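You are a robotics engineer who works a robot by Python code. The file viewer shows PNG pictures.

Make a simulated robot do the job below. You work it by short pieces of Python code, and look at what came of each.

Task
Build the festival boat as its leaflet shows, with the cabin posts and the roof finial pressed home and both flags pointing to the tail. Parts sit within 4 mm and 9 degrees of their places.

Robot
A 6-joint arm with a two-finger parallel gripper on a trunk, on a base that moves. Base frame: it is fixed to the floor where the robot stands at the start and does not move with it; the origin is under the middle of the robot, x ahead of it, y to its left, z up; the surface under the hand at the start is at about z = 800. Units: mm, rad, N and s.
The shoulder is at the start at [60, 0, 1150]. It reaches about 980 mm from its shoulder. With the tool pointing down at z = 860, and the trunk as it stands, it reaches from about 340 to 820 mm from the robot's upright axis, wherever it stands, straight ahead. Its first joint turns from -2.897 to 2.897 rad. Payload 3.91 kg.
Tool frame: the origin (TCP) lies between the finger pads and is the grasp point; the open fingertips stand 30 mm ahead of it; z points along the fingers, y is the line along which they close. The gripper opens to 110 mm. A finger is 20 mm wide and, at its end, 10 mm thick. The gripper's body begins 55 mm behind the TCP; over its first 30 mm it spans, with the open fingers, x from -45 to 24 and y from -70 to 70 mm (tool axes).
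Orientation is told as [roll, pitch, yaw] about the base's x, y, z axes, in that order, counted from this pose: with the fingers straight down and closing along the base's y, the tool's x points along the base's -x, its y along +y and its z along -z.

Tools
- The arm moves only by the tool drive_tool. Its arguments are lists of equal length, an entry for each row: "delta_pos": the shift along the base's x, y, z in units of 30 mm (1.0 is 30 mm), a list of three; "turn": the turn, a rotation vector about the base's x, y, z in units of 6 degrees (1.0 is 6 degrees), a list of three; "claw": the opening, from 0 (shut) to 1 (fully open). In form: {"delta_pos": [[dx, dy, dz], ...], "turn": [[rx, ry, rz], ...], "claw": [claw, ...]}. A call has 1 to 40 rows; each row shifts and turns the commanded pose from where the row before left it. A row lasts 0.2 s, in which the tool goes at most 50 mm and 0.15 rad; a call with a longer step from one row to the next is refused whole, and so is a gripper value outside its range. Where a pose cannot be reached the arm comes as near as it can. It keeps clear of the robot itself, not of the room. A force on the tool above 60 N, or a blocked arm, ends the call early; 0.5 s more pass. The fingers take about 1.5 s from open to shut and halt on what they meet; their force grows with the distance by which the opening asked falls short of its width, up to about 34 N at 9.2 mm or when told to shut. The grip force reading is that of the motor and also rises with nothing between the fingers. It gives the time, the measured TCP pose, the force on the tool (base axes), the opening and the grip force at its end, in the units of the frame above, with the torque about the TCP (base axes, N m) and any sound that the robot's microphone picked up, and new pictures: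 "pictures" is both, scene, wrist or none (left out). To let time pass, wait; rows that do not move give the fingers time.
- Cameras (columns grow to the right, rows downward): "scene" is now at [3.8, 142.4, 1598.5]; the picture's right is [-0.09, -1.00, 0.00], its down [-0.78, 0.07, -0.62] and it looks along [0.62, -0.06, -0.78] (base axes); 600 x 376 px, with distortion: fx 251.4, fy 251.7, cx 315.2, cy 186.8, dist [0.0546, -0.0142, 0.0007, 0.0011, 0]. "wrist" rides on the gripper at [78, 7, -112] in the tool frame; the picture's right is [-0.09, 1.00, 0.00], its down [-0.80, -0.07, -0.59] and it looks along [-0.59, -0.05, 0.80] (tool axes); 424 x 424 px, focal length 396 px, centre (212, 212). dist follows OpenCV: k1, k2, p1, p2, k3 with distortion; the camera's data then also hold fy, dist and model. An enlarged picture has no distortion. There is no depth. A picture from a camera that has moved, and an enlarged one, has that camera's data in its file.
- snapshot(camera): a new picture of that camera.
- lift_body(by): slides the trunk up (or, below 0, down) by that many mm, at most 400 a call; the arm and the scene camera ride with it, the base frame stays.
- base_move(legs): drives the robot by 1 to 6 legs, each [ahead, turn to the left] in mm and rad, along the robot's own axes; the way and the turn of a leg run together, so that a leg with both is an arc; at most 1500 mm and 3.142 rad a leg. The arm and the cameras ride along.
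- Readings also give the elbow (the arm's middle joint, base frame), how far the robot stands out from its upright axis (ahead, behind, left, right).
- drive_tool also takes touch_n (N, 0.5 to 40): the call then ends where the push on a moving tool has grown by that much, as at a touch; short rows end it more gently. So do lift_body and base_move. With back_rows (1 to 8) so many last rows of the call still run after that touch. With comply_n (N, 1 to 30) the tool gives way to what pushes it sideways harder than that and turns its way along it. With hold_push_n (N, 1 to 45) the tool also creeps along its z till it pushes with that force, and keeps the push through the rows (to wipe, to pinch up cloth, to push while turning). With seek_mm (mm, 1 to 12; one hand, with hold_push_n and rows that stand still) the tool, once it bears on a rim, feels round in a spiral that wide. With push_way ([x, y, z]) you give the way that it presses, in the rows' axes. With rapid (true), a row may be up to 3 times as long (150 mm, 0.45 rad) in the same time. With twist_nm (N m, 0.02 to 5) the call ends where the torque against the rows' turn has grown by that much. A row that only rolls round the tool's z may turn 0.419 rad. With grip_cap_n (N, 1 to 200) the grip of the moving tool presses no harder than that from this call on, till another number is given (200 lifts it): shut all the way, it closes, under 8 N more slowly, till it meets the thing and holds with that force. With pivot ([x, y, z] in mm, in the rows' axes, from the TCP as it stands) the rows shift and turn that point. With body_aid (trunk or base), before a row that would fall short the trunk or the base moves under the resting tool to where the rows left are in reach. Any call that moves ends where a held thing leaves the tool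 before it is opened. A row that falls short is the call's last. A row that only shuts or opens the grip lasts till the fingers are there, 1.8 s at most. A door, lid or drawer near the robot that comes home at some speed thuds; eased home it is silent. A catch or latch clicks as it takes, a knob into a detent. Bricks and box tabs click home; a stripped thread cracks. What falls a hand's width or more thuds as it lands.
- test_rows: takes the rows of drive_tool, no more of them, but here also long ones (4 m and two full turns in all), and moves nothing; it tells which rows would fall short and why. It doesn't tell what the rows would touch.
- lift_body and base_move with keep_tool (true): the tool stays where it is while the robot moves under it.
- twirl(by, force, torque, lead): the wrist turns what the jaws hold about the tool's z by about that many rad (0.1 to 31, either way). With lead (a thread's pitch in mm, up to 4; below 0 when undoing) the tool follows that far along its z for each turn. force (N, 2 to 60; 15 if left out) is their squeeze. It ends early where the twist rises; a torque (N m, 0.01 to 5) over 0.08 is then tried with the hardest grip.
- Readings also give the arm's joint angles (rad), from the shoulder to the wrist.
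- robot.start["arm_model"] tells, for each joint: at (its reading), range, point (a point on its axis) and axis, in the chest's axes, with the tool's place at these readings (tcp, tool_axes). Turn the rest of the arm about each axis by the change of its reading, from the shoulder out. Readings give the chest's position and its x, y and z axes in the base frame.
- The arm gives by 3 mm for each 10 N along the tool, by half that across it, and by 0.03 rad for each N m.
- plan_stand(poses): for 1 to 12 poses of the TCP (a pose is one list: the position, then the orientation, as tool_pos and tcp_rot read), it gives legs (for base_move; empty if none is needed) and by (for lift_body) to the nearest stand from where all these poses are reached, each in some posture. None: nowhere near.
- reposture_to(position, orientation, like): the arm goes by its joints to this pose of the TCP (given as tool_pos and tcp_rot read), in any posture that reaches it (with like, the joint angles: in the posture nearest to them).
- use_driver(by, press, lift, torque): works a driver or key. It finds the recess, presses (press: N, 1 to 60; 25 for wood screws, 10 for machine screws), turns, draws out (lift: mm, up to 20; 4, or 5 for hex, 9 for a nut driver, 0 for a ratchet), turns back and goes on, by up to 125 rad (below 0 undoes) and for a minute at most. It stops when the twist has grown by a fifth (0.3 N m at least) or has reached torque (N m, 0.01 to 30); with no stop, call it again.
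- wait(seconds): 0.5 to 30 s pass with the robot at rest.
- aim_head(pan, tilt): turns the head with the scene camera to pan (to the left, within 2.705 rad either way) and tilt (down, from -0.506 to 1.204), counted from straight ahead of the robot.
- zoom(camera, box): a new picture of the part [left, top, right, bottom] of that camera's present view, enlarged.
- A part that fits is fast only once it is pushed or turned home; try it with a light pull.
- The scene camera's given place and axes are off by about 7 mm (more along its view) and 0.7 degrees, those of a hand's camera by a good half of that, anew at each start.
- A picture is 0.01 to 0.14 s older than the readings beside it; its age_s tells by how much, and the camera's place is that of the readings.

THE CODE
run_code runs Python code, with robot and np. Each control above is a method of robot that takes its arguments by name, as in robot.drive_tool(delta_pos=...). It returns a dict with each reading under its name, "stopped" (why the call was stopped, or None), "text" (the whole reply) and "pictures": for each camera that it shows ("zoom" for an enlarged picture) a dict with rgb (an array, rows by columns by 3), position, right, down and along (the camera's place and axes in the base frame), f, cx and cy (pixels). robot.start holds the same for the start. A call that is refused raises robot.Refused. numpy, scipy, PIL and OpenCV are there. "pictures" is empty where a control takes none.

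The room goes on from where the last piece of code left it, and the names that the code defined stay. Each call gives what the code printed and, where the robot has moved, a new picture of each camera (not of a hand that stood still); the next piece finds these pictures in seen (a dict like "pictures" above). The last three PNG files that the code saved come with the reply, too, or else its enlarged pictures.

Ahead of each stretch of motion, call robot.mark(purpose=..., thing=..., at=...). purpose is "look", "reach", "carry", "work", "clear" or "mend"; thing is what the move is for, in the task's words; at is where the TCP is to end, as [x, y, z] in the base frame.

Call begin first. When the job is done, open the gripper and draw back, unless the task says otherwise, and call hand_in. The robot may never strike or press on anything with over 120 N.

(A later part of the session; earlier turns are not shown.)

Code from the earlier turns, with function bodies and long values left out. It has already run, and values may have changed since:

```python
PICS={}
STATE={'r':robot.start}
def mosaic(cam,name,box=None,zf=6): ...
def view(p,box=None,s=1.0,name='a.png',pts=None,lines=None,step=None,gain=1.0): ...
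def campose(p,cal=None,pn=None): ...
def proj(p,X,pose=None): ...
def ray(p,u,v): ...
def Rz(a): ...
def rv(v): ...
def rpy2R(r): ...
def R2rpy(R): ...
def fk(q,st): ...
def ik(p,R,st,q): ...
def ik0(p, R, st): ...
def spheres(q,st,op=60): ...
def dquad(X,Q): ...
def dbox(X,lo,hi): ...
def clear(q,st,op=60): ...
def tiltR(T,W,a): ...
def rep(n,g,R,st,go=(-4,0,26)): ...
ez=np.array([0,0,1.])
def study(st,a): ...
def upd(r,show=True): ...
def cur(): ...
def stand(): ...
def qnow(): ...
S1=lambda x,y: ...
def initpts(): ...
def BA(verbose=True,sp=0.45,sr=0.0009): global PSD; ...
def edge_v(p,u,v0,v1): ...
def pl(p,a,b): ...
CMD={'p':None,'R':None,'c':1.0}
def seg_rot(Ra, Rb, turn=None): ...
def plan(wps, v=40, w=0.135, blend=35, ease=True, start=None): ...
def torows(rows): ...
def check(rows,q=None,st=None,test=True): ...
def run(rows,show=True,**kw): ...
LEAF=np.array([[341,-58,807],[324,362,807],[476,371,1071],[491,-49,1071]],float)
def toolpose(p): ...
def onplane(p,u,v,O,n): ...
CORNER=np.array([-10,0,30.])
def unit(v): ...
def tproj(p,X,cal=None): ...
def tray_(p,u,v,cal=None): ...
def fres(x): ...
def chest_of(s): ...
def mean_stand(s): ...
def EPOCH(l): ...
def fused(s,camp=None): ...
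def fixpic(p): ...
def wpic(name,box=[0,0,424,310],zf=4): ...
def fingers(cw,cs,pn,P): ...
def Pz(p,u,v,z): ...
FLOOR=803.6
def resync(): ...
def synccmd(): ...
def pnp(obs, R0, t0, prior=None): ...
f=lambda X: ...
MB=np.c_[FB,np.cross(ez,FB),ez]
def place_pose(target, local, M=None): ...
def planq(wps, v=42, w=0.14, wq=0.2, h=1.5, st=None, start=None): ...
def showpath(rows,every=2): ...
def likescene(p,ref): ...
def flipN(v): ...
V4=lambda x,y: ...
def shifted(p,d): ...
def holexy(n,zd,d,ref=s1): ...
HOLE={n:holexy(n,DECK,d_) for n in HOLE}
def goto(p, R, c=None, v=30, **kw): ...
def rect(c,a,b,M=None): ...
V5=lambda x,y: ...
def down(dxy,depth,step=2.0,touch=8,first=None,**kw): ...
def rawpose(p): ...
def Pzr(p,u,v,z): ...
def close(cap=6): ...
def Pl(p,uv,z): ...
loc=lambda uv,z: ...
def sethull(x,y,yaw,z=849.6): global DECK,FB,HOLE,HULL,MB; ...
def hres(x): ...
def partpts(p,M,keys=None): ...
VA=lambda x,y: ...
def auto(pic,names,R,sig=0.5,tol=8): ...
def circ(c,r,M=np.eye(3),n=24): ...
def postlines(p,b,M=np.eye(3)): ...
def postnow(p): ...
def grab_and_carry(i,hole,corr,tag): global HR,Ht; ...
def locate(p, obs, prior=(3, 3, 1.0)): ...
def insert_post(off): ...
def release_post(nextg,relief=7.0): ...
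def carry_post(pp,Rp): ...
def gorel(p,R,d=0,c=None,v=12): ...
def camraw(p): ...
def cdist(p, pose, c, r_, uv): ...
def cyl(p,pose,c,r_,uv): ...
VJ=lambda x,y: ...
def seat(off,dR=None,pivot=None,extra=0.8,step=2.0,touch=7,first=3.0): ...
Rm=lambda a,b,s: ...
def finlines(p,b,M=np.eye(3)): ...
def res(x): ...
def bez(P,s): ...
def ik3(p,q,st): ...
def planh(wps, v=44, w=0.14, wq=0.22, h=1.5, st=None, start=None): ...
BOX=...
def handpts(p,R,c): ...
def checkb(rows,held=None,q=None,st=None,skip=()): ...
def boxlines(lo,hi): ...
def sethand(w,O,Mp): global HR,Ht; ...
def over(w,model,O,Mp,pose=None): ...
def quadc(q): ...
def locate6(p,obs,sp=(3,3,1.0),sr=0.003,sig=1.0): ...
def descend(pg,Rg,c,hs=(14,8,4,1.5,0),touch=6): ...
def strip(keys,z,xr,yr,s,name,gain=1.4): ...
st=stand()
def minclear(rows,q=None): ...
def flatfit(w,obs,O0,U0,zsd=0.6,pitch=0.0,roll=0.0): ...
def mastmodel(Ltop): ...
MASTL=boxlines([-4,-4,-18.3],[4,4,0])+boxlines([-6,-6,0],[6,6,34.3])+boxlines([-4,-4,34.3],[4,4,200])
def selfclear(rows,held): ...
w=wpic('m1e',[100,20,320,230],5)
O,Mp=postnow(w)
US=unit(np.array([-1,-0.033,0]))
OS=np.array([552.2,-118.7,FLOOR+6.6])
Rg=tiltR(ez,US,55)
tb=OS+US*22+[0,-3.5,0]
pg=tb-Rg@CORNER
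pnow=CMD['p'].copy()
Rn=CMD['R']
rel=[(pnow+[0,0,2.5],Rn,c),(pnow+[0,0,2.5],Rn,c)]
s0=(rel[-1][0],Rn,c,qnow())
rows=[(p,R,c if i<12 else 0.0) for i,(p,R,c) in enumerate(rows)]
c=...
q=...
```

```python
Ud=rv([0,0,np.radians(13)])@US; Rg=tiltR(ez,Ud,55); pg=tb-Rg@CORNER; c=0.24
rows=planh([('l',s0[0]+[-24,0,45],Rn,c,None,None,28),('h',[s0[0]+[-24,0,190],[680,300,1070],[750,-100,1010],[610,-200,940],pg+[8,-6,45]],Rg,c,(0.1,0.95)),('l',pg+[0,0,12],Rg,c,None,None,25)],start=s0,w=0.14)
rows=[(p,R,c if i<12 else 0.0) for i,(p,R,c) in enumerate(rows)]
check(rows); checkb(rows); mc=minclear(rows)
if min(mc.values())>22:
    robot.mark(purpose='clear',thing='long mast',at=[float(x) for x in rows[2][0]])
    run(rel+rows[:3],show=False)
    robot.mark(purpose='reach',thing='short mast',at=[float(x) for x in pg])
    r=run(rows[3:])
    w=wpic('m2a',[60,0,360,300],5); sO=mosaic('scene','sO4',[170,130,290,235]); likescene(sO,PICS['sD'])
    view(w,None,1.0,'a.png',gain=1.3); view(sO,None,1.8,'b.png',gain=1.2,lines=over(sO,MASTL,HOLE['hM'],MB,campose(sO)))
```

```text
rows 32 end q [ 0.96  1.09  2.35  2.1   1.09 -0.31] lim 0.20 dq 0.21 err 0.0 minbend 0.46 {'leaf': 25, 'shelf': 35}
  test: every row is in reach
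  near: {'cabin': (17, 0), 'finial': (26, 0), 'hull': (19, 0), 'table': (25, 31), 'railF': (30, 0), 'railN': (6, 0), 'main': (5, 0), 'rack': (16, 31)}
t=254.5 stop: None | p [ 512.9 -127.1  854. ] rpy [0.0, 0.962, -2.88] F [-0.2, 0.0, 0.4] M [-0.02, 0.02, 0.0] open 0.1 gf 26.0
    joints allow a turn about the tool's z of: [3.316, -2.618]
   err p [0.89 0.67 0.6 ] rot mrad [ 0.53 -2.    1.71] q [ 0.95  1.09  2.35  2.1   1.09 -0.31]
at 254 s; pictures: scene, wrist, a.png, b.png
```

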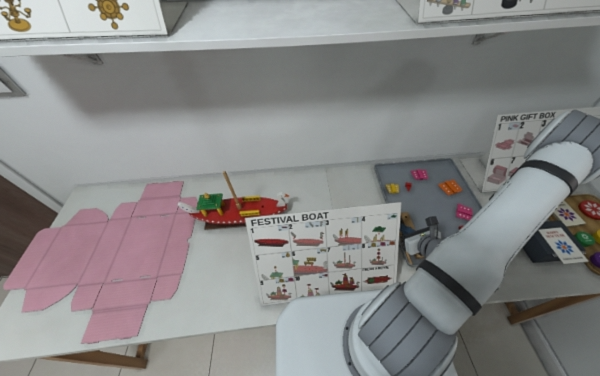

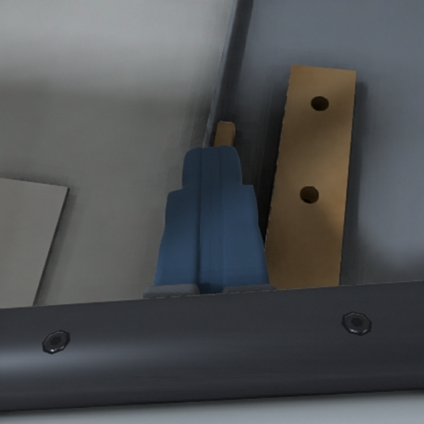

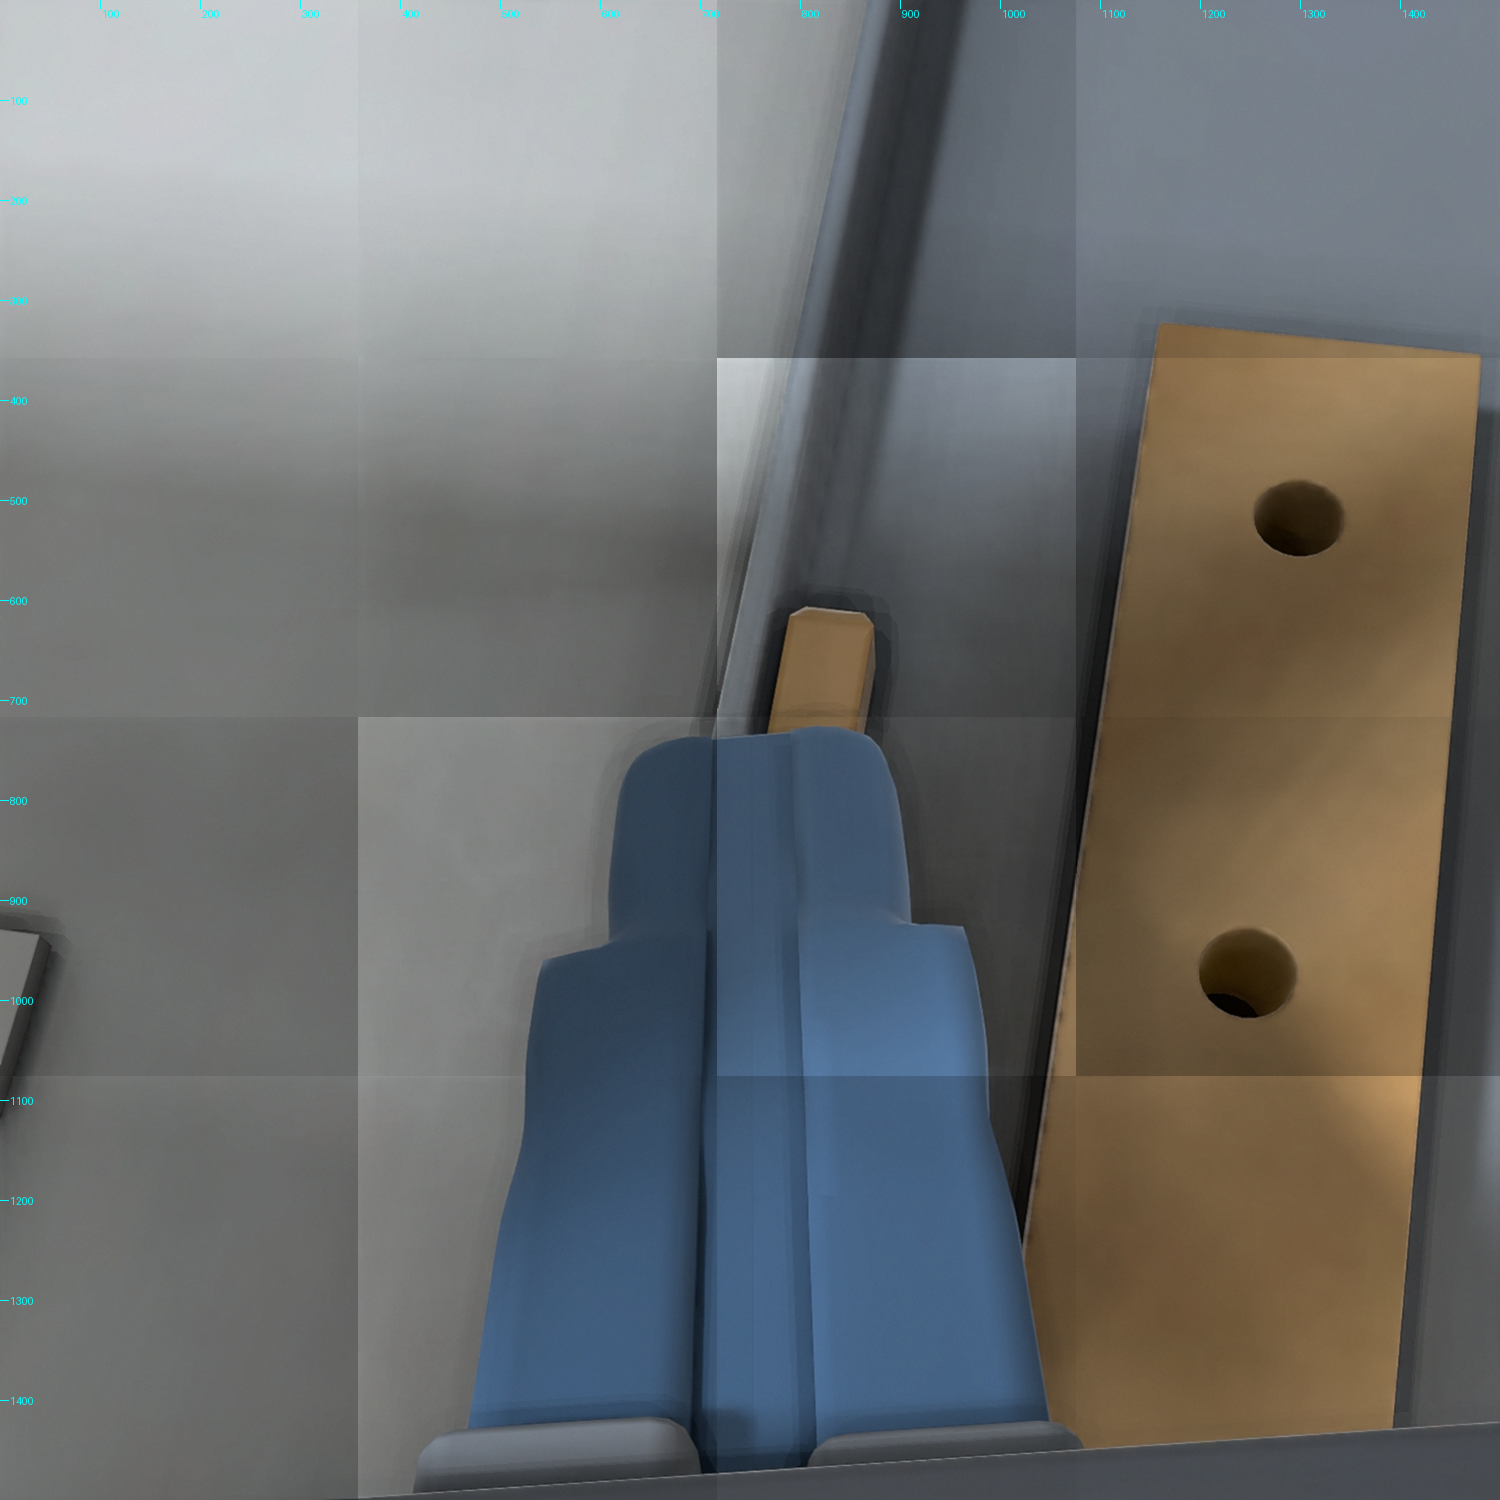

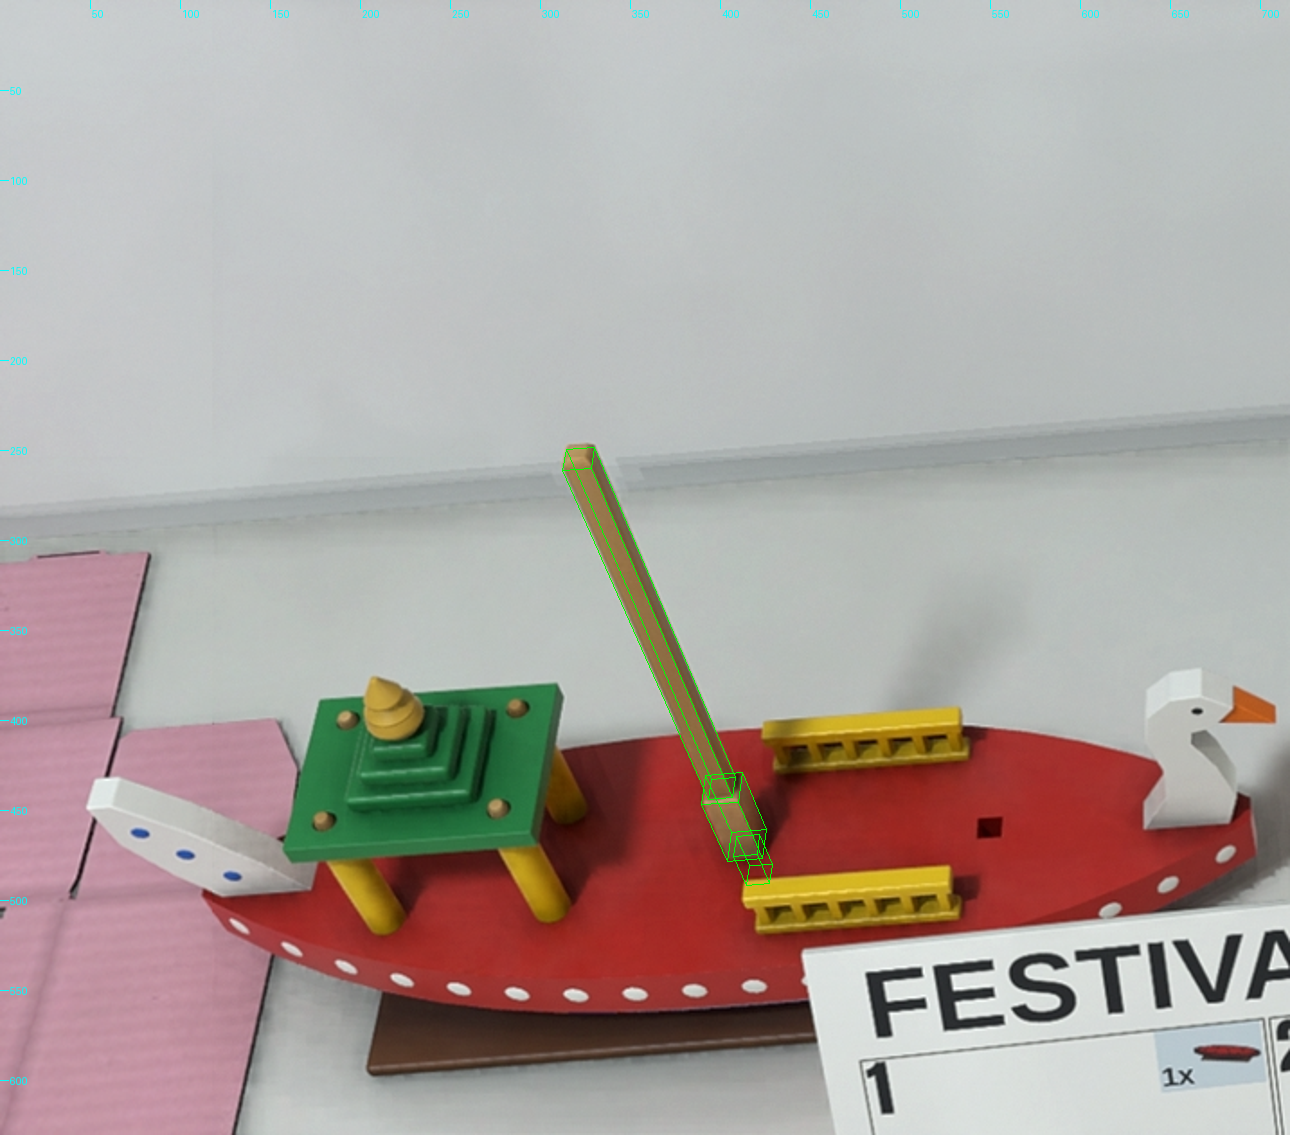

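```python
for n,uv,z in [('peg L',(790,615),814.4),('peg R',(874,624),814.4),('rim in',(752,730),815),('rim out',(712,735),815),('rim in',(910,0),815),('rack LF',(1159,323),819.5),('rack RF',(1481,355),819.5),('rack L',(1025,1250),819.5)]: print(n,Pzr(w,*uv,z))
pt,Rt=w['tool']; print('corner',pt+Rt@CORNER, 'other',pt+Rt@[10,0,30])
print(proj(w,[pt+Rt@[10,0,30],pt+Rt@[10,10,30],pt+Rt@[10,-10,30]],rawpose(w)))
```

```text
peg L [ 570.23 -114.38  814.4 ]
peg R [ 570.58 -122.4   814.4 ]
rim in [ 557.38 -113.46  815.  ]
rim out [ 556.25 -109.91  815.  ]
rim in [ 644.96 -112.06  815.  ]
rack LF [ 604.24 -143.72  819.5 ]
rack RF [ 605.09 -173.66  819.5 ]
rack L [ 512.48 -146.1   819.5 ]
corner [ 531.07 -121.88  828.72] other [ 542.11 -118.89  845.12]
[[750.33 727.98]
 [882.68 716.81]
 [618.89 739.08]]
at 254 s; pictures: none, as the robot has not moved
```

```python
robot.mark(purpose='work',thing='short mast (slide it clear of the tray rim)',at=[612,-140,841])
r=down([-0.5,-1.4],14.5,step=1.6,touch=3,first=4)
pt,Rt=fused(r); print('corner',pt+Rt@CORNER)
```

```text
t=256.7 stop: stopped in row 8: the force on the tool changed by as much as was asked; the commanded pose now lies on the row's line, as far along as the tool got | p [ 511.9 -127.4  841.2] rpy [0.002, 0.962, -2.887] F [0.3, 0.3, 0.8] M [0.03, -0.07, 0.01] open 0.1 gf 26.7
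    joints allow a turn about the tool's z of: [3.316, -2.618] / stopped in row 8: the force on the tool changed by as much as was asked; the commanded pose now lies on the row's line, as far along as the tool got
   err p [0.39 1.77 2.3 ] rot mrad [-0.58 -2.29 -6.93] q [ 0.96  1.12  2.33  2.11  1.1  -0.33]
   moved [ -0.66  -1.17 -12.76]
corner [ 530.44 -123.32  815.93]
at 257 s; pictures: scene, wrist
```

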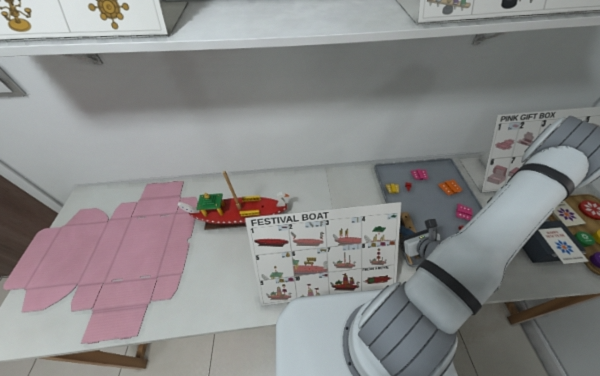

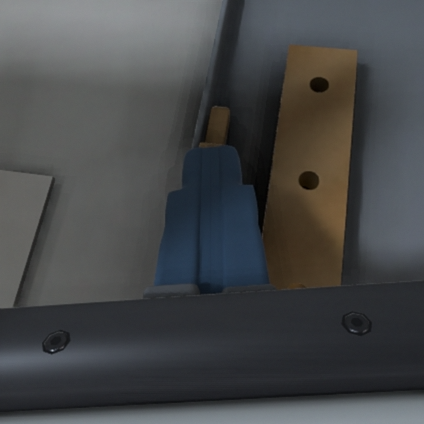

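```python
p_=CMD['p'].copy(); R_=CMD['R']; P_drag=p_.copy(); c0_=fused(STATE['r']); c0_=c0_[0]+c0_[1]@CORNER
rows=[(p_+[x,y,0],R_,0.0) for x,y in [(0,0),(0,0),(0,0),(2,-0.4),(6,-1.2),(11,-2.2),(16,-3.1),(21,-3.8),(24,-4.2)]]
r=run(rows,hold_push_n=5,push_way=[0,0,-1])
pt,Rt=fused(r); print('corner',pt+Rt@CORNER)
w=wpic('m2b',[140,20,340,200],5); view(w,None,1.0,'a.png',gain=1.4)
```

```text
t=259.0 stop: None | p [ 536.  -131.8  838.9] rpy [0.001, 0.96, -2.885] F [-0.3, -0.4, 0.3] M [-0.01, 0.0, 0.01] open 0.1 gf 25.9
    joints allow a turn about the tool's z of: [3.142, -2.618]
   err p [ 0.49  1.57 -1.74] rot mrad [-0.54 -0.21 -4.11] q [ 0.9   1.12  2.28  2.14  1.09 -0.27]
corner [ 554.47 -127.41  814.49]
at 259 s; pictures: scene, wrist, a.png
```

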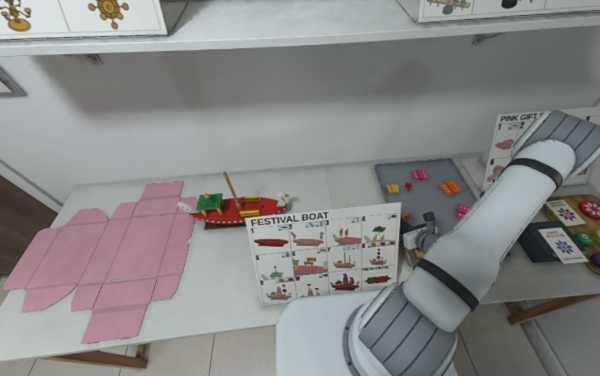

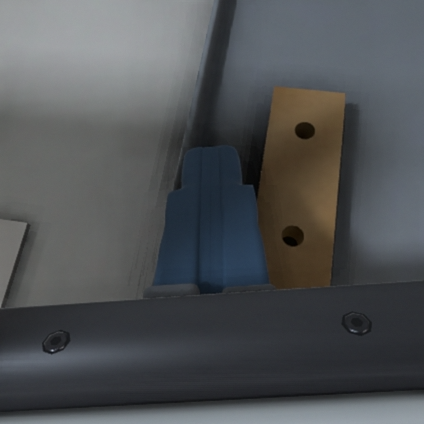

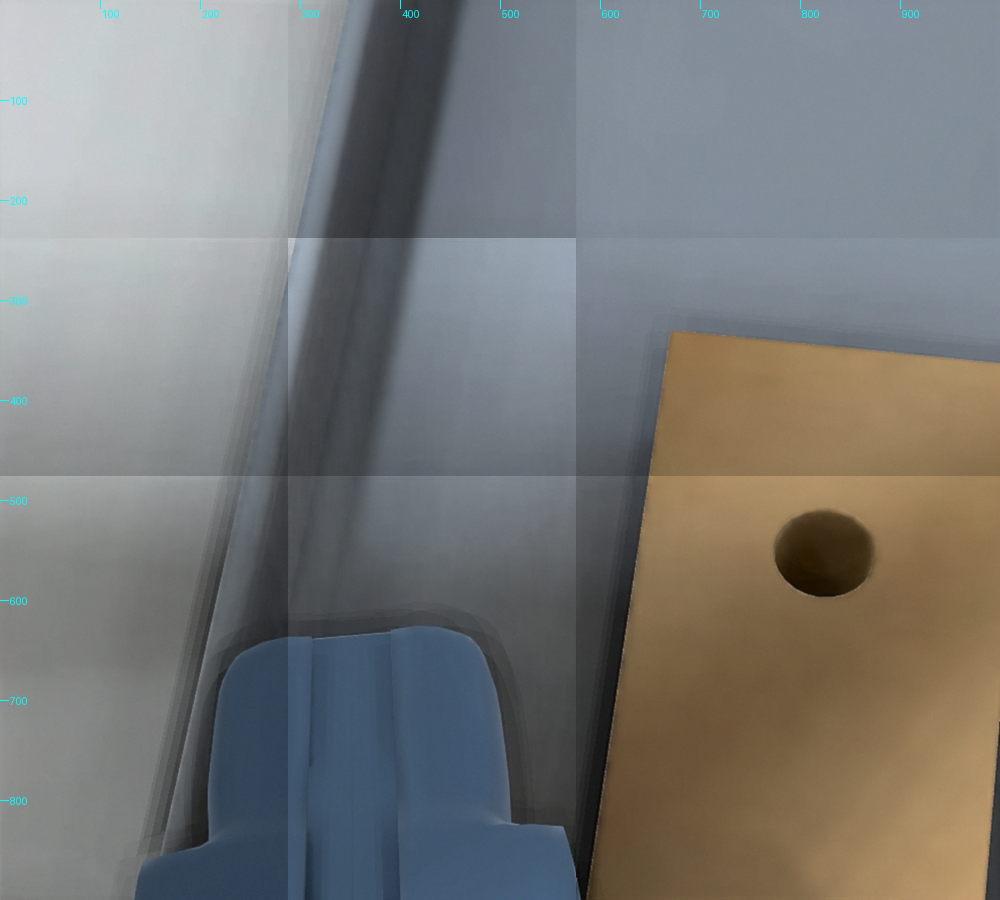

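```python
print(r['text'])
sQ=mosaic('scene','sQ',[385,205,470,272]); likescene(sQ,PICS['sD'])
MASTS=boxlines([-4,-4,-18.3],[4,4,0])+boxlines([-6,-6,0],[6,6,34.3])+boxlines([-4,-4,34.3],[4,4,144])
MS0=rv(np.cross(ez,US)*0.018)@np.c_[np.cross(ez,US),ez,US]
view(sQ,None,2.6,'a.png',gain=1.4,lines=over(sQ,MASTS,OS,MS0,campose(sQ)))
w=wpic('m2b2',[0,130,424,424],3); view(w,None,1.0,'b.png',gain=1.5,lines=over(w,MASTS,OS,MS0))
```

```text
time_s: 259.0
tool_pos: [536.0, -131.8, 838.9]
tcp_rot: [0.001, 0.96, -2.885]
force: [-0.3, -0.4, 0.3]
moment: [-0.01, 0.0, 0.01]
opening: 0.1
gripper_force: 25.9
joint angles: [0.904, 1.117, 0.0, 2.283, 2.14, 1.086, -0.267]
elbow: [407.4, -218.6, 1322.3]
joints allow a turn about the tool's z of: [3.142, -2.618]
trunk travel left (down, up): [-609.0, 1.0]
robot x, y, heading: [113.8, 69.5, 0.015]
stands out: [451.0, 260.0, 263.0, 373.0]
chest position: [112.9, 71.0, 1183.9]
chest axes: [[0.9999, 0.0172, 0.0], [-0.0172, 0.9999, 0.0], [0.0, 0.0, 1.0]]
head pan, tilt: [-0.094, 0.899]
at 259 s; pictures: a.png, b.png
```

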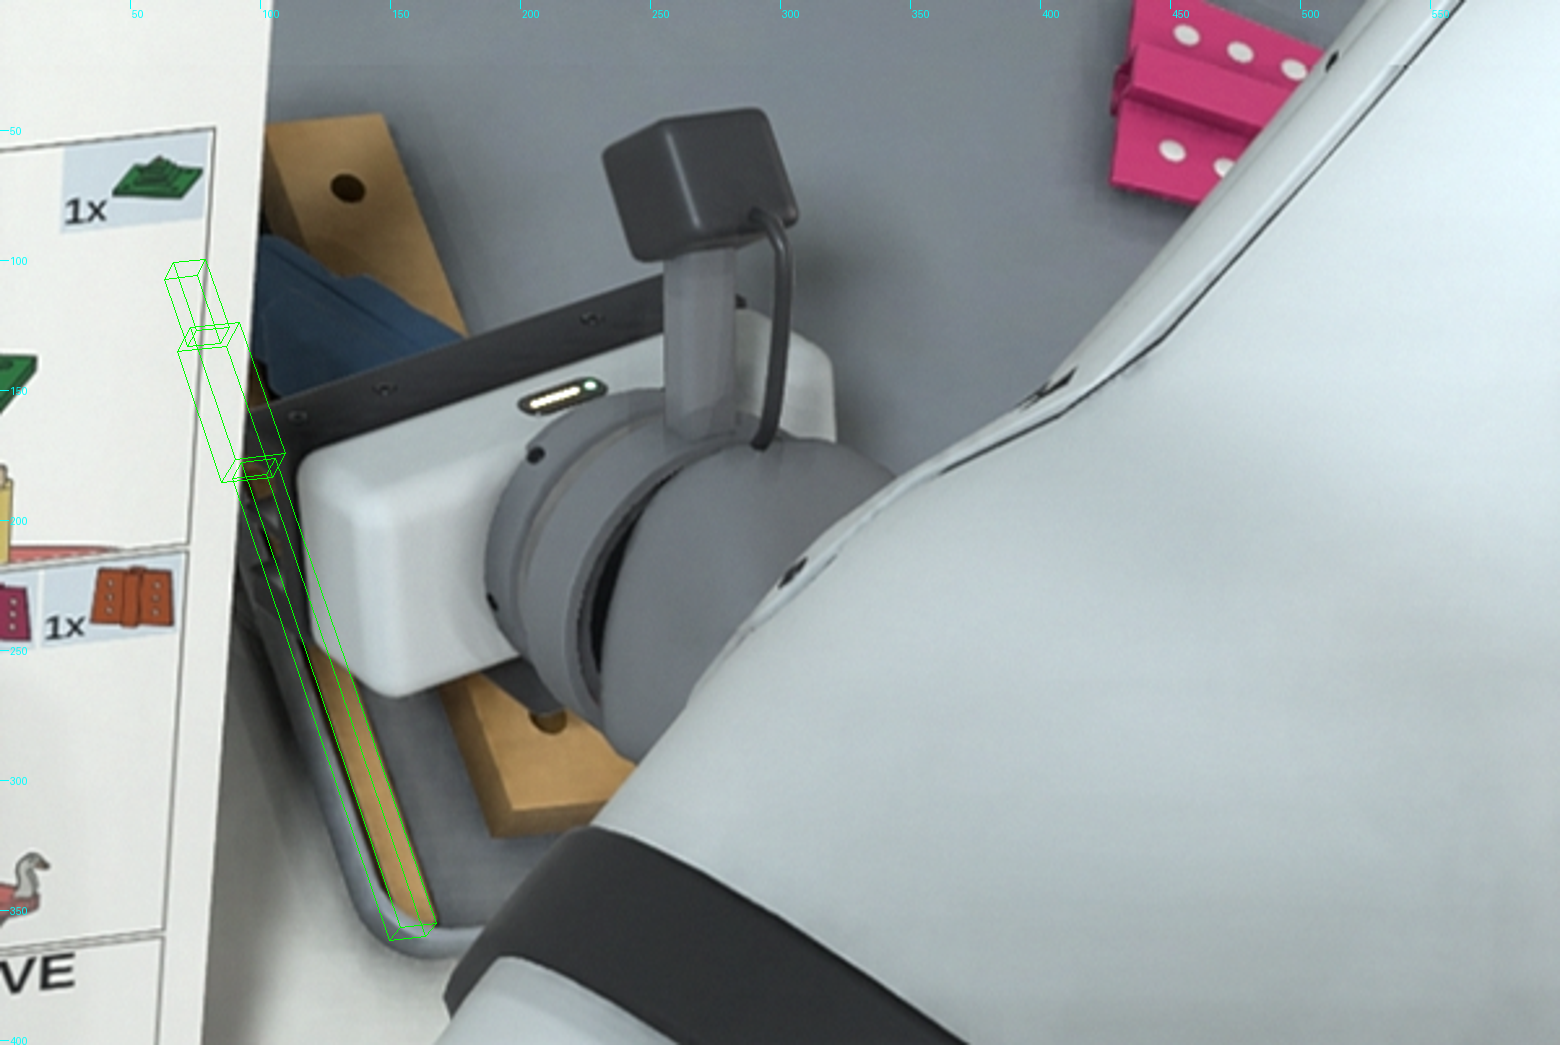

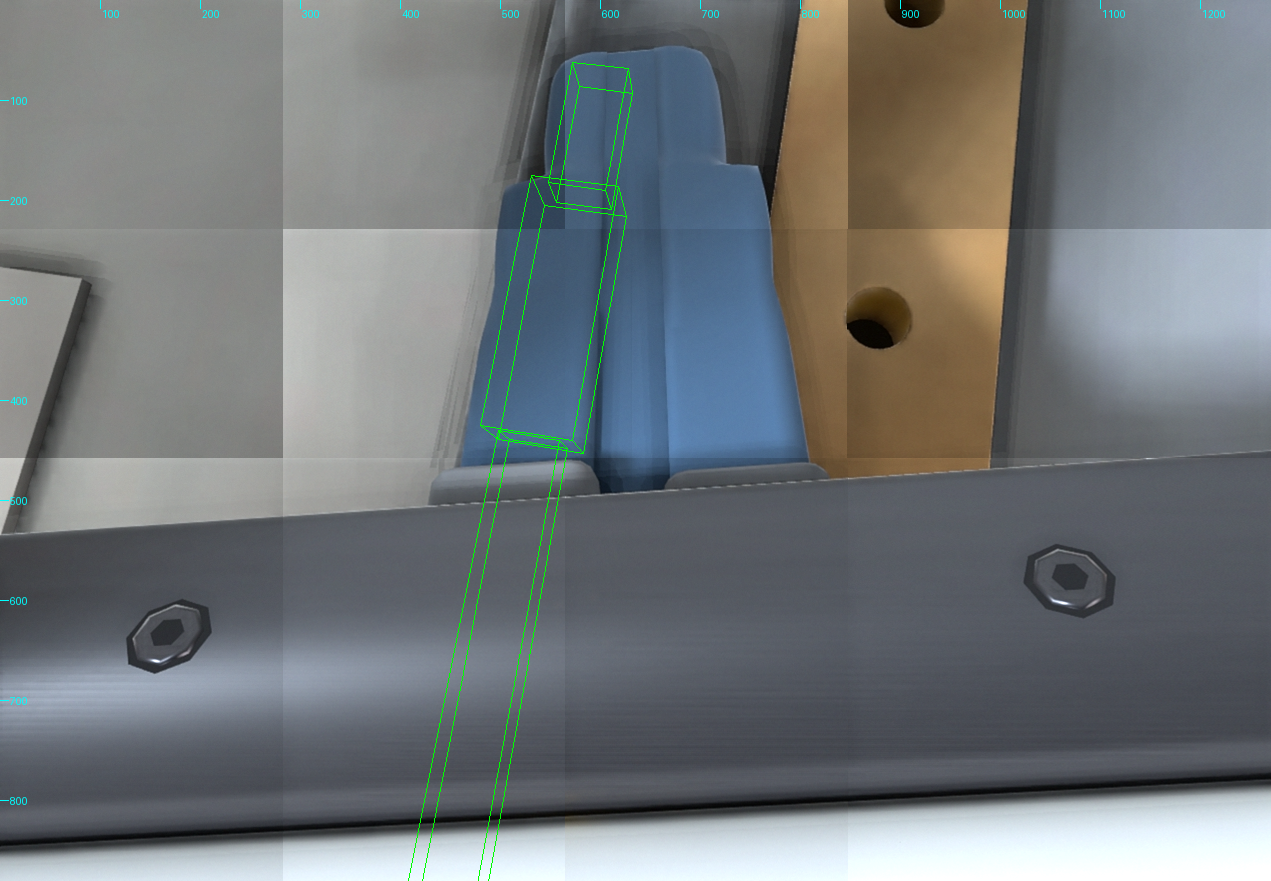

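```python
resync(); pt,Rt=fused(STATE['r']); cn=pt+Rt@CORNER; R_=CMD['R']
tgtc=np.array([511.5,-126.0,813.5]); p1=pt+(tgtc-cn)
robot.mark(purpose='mend',thing='short mast (push it clear of the tray rim by its collar)',at=[float(x) for x in p1])
rows=planh([('b',[pt+[0,0,12],p1+[0,0,14],p1+[0,0,4.5]],None,0.0)],v=14,h=1.0)
check(rows); r=run(rows)
pt,Rt=fused(r); cn=pt+Rt@CORNER; print('corner',cn)
w=wpic('m2c',[140,20,340,200],5); view(w,None,1.0,'a.png',gain=1.4,lines=over(w,MASTS,OS,MS0))
```

```text
rows 5 end q [ 1.02  1.12  2.35  2.08  1.1  -0.36] lim 0.21 dq 0.03 err 0.0 minbend 1.08 {'leaf': 23}
  test: every row is in reach
t=260.4 stop: None | p [ 491.4 -131.1  842.1] rpy [0.001, 0.962, -2.886] F [0.2, -0.1, -0.4] M [0.04, 0.03, 0.01] open 0.1 gf 25.9
    joints allow a turn about the tool's z of: [3.316, -2.618]
   err p [-1.85 -0.36 -1.29] rot mrad [ 0.63 -1.24 -0.45] q [ 1.02  1.13  2.35  2.08  1.1  -0.36]
corner [ 510.31 -126.41  817.  ]
at 260 s; pictures: scene, wrist, a.png
```

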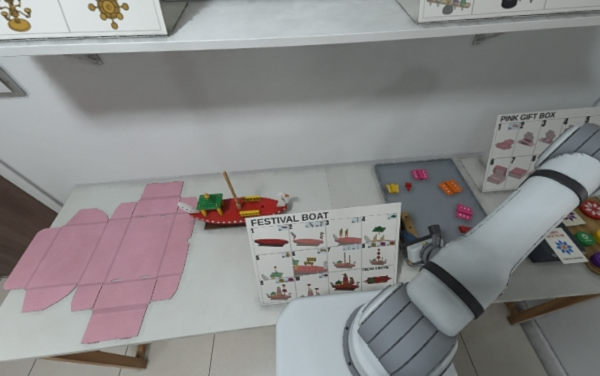

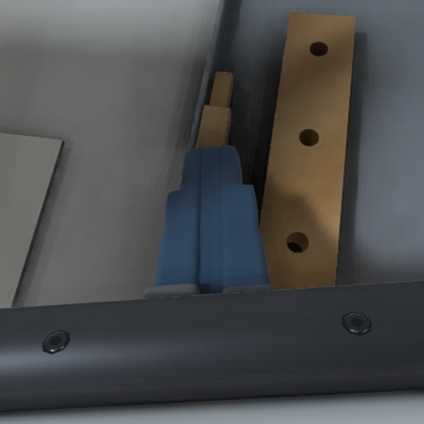

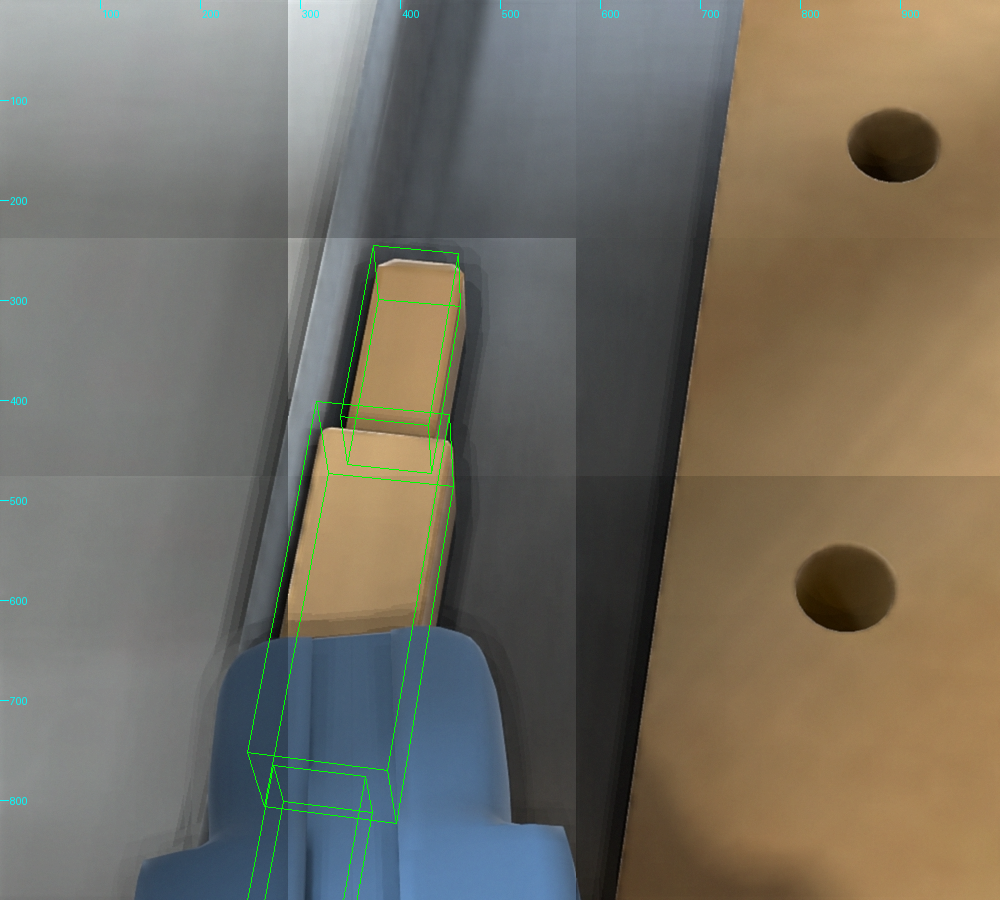

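```python
r=down([0.5,0.2],6.0,step=1.2,touch=2.5,first=1.5)
pt,Rt=fused(r); cn=pt+Rt@CORNER; print('corner',cn)
if cn[2]<814.6:
    p_=CMD['p'].copy(); R_=CMD['R']
    rows=[(p_+[x,y,0],R_,0.0) for x,y in [(1,0),(3,0),(5.5,0),(9,-0.3),(13,-0.7),(17,-1.1),(21,-1.5),(24,-1.8)]]
    r=run(rows,hold_push_n=2.5,push_way=[0,0,-1])
    pt,Rt=fused(r); print('corner',pt+Rt@CORNER)
w=wpic('m2d',[140,20,340,200],5); view(w,None,1.0,'a.png',gain=1.4,lines=over(w,MASTS,OS,MS0))
```

```text
t=262.1 stop: stopped in row 5: the force on the tool changed by as much as was asked; the commanded pose now lies on the row's line, as far along as the tool got | p [ 493.1 -131.7  838.7] rpy [0.001, 0.962, -2.886] F [0.1, 0.0, 1.0] M [0.03, -0.03, -0.03] open 0.1 gf 26.5
    joints allow a turn about the tool's z of: [3.316, -2.618] / stopped in row 5: the force on the tool changed by as much as was asked; the commanded pose now lies on the row's line, as far along as the tool got
   err p [-0.65 -1.16  1.31] rot mrad [ 0.63 -1.24 -0.45] q [ 1.02  1.14  2.34  2.08  1.1  -0.36]
   moved [ 1.21 -0.13 -3.25]
corner [ 511.54 -126.52  813.77]
t=264.1 stop: None | p [ 516.3 -132.9  838.5] rpy [0.0, 0.962, -2.888] F [-0.8, 0.4, 3.8] M [0.08, -0.05, 0.07] open 0.1 gf 26.1
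    joints allow a turn about the tool's z of: [3.316, -2.618]
   err p [-1.45 -0.56 -1.64] rot mrad [ 1.18 -1.1  -1.63] q [ 0.95  1.13  2.31  2.11  1.09 -0.3 ]
corner [ 535.23 -127.94  813.06]
at 264 s; pictures: scene, wrist, a.png
```

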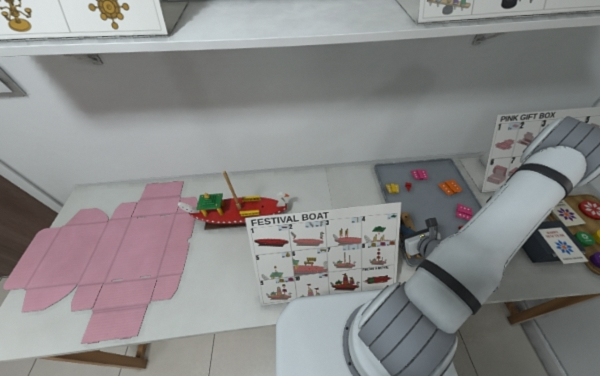

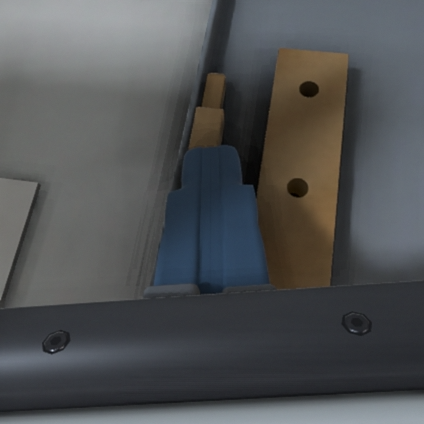

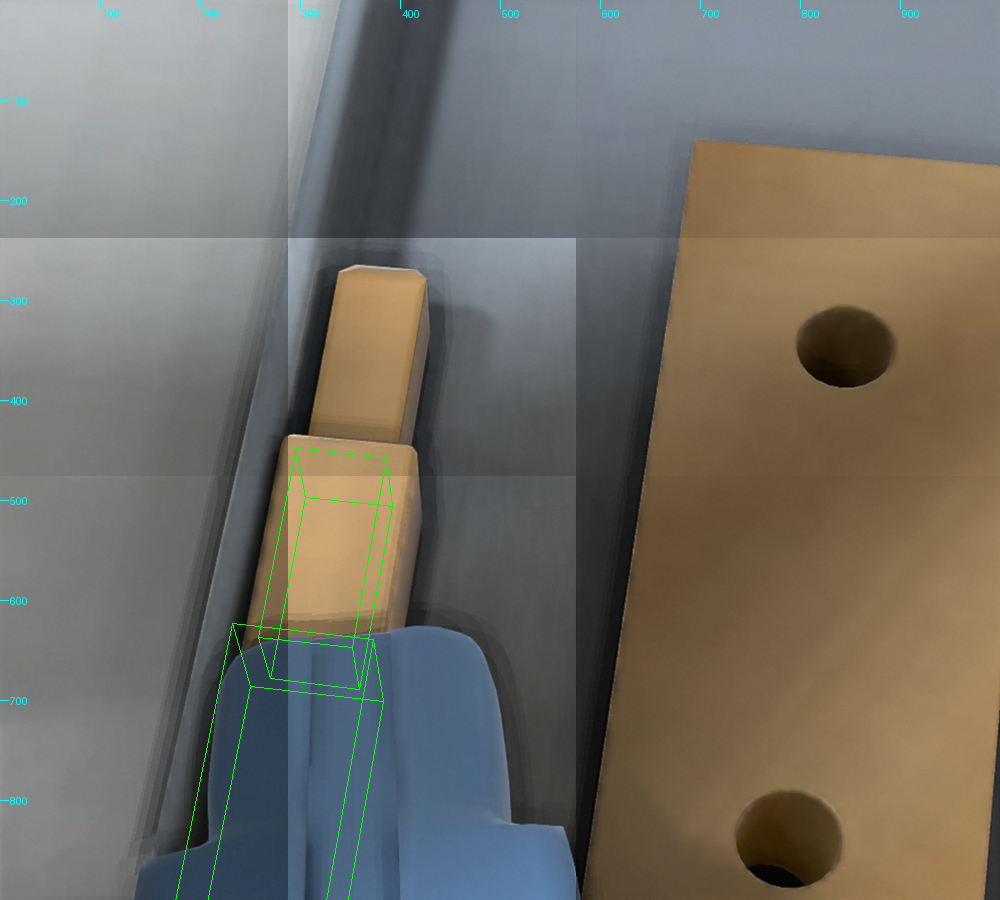

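```python
def mastfit(w,peg,foot,O0,U0,extra=[]):
    obs=[((4,4,-18.3),peg[1]),((-4,4,-18.3),peg[0]),((6,6,0),foot[1]),((-6,6,0),foot[0])]+extra
    return flatfit(w,obs,O0,U0,zsd=0.3,pitch=0.018)
print(np.cross(ez,US))
O,Mp=mastfit(PICS['m2c'],[(378,267),(463,273)],[(322,426),(452,438)],OS,US); print(O,Mp[:,2],'shoulder',O+Mp[:,2]*34.3)
O,Mp=mastfit(w,[(338,271),(426,278)],[(283,432),(417,444)],OS+[20,0,0],US); print(O,Mp[:,2],'shoulder',O+Mp[:,2]*34.3)
print('rim',Pzr(w,262,500,815),Pzr(w,362,0,815))
```

```text
[ 0.03 -1.    0.  ]
flatfit [-2.28 -0.84 -0.01  0.08] res px [ 0.1  1.8 -0.9 -0.1  2.4  0.  -1.6 -1.7]
[ 549.92 -119.54  810.19] [-1.   -0.03 -0.02] shoulder [ 515.64 -120.7   809.58]
flatfit [-1.11 -0.13 -0.07  1.53] res px [ 0.1 -0.6  0.1 -0.6  1.6  0.7 -1.8  0.4]
[ 571.09 -118.83  810.13] [-1.   -0.05 -0.02] shoulder [ 536.83 -120.48  809.51]
rim [ 564.55 -112.34  815.  ] [ 619.03 -110.17  815.  ]
at 264 s; pictures: none, as the robot has not moved
```

```python
OS=O.copy(); US=unit(Mp[:,2]*[1,1,0]); MS0=Mp.copy()
hx=np.cross(US,ez); print('heading',hx)      # camera on the +y side
Rk=np.c_[hx,np.cross(-ez,hx),-ez]
ck=OS+US*17.15-hx*4.8; ck[2]=813.6+30
resync(); p_=CMD['p']; R_=CMD['R']
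rows=planh([('l',p_+[-1.5,0,14],None,0.0,None,None,14),('h',[p_+[5,-8,45],ck+[0,-8,45],ck+[0,0,13]],Rk,0.0,(0.0,0.9))],w=0.14,v=25)
rows=[(p,R,0.0 if i<3 else 0.37) for i,(p,R,c) in enumerate(rows)]
check(rows); checkb(rows)
q=qnow()
for i,(p,R,c) in enumerate(rows):
    q=ik(p,R,st,q)[0]; print(i,p.round(),R[:,2].round(2),q.round(2),{k:int(v) for k,v in clear(q,st,c*110).items() if v<60},'tip z %.0f'%min((p+R@[x,y*(c*55+10),30])[2] for x in(-10,10) for y in(-1,1)))
```

```text
heading [-0.05  1.    0.  ]
rows 16 end q [0.49 0.85 2.11 0.   0.18 1.05] lim 0.25 dq 0.18 err 0.0 minbend 0.18 {'leaf': 34}
  test: every row is in reach
  near: {'table': (15, 0), 'rack': (6, 0)}
0 [ 516. -133.  843.] [ 0.79  0.21 -0.57] [ 0.96  1.12  2.31  2.11  1.09 -0.3 ] {'leaf': 34} tip z 817
1 [ 516. -133.  853.] [ 0.78  0.24 -0.57] [ 0.96  1.08  2.31  2.04  1.06 -0.26] {'leaf': 35} tip z 827
2 [ 518. -135.  861.] [ 0.73  0.34 -0.59] [ 0.97  1.04  2.27  1.87  0.98 -0.15] {'leaf': 45} tip z 835
3 [ 521. -135.  866.] [ 0.66  0.42 -0.62] [ 0.96  1.01  2.22  1.7   0.91 -0.04] {'leaf': 55} tip z 838
4 [ 524. -136.  870.] [ 0.57  0.48 -0.67] [0.94 0.98 2.18 1.54 0.84 0.06] {} tip z 841
5 [ 527. -136.  873.] [ 0.48  0.51 -0.72] [0.9  0.95 2.15 1.4  0.78 0.15] {} tip z 843
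6 [ 530. -136.  875.] [ 0.39  0.51 -0.77] [0.86 0.92 2.12 1.26 0.72 0.24] {} tip z 844
7 [ 533. -135.  877.] [ 0.29  0.49 -0.82] [0.81 0.89 2.09 1.12 0.66 0.33] {} tip z 845
8 [ 536. -135.  878.] [ 0.21  0.45 -0.87] [0.77 0.87 2.08 0.98 0.6  0.42] {} tip z 845
9 [ 539. -134.  878.] [ 0.13  0.39 -0.91] [0.72 0.86 2.07 0.84 0.54 0.51] {} tip z 845
10 [ 543. -133.  878.] [ 0.07  0.32 -0.95] [0.67 0.84 2.07 0.7  0.48 0.6 ] {} tip z 845
11 [ 546. -132.  876.] [ 0.02  0.23 -0.97] [0.62 0.83 2.07 0.54 0.41 0.7 ] {} tip z 844
12 [ 549. -130.  874.] [-0.    0.14 -0.99] [0.57 0.83 2.08 0.38 0.34 0.8 ] {} tip z 842
13 [ 551. -129.  870.] [-0.01  0.06 -1.  ] [0.53 0.82 2.1  0.19 0.25 0.92] {} tip z 839
14 [ 553. -126.  862.] [ 0.    0.01 -1.  ] [0.5  0.84 2.11 0.03 0.19 1.02] {'leaf': 53} tip z 832
15 [ 554. -124.  857.] [ 0.  0. -1.] [0.49 0.85 2.11 0.   0.18 1.05] {'leaf': 52} tip z 827
at 264 s; pictures: scene, wrist
```

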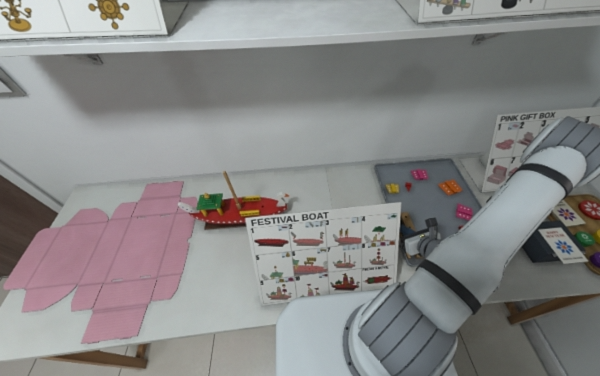

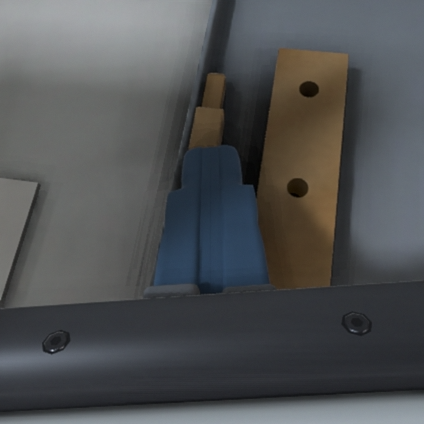

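```python
robot.mark(purpose='mend',thing='short mast (pinch its collar to lift it off the tray rim)',at=[float(x) for x in ck])
r=run(rows)
w=wpic('m2e',[40,40,400,280],4); view(w,None,1.2,'a.png',gain=1.5,lines=over(w,MASTS,OS,MS0))
pt,Rt=w['tool']; print(pt,Rt)
```

```text
t=267.8 stop: None | p [ 554.9 -125.2  855.6] rpy [0.0, -0.001, -1.52] F [0.6, -0.5, -0.5] M [0.0, 0.0, 0.01] open 39.7 gf 0.0
    joints allow a turn about the tool's z of: [1.92, -4.014]
   err p [ 0.71 -0.75 -1.  ] rot mrad [-1.   -0.05  2.5 ] q [ 0.49  0.85  2.11 -0.01  0.18  1.05]
[ 554.98 -124.92  855.65] [[-0.05  1.    0.  ]
 [ 1.    0.05 -0.  ]
 [-0.    0.   -1.  ]]
at 268 s; pictures: scene, wrist, a.png
```

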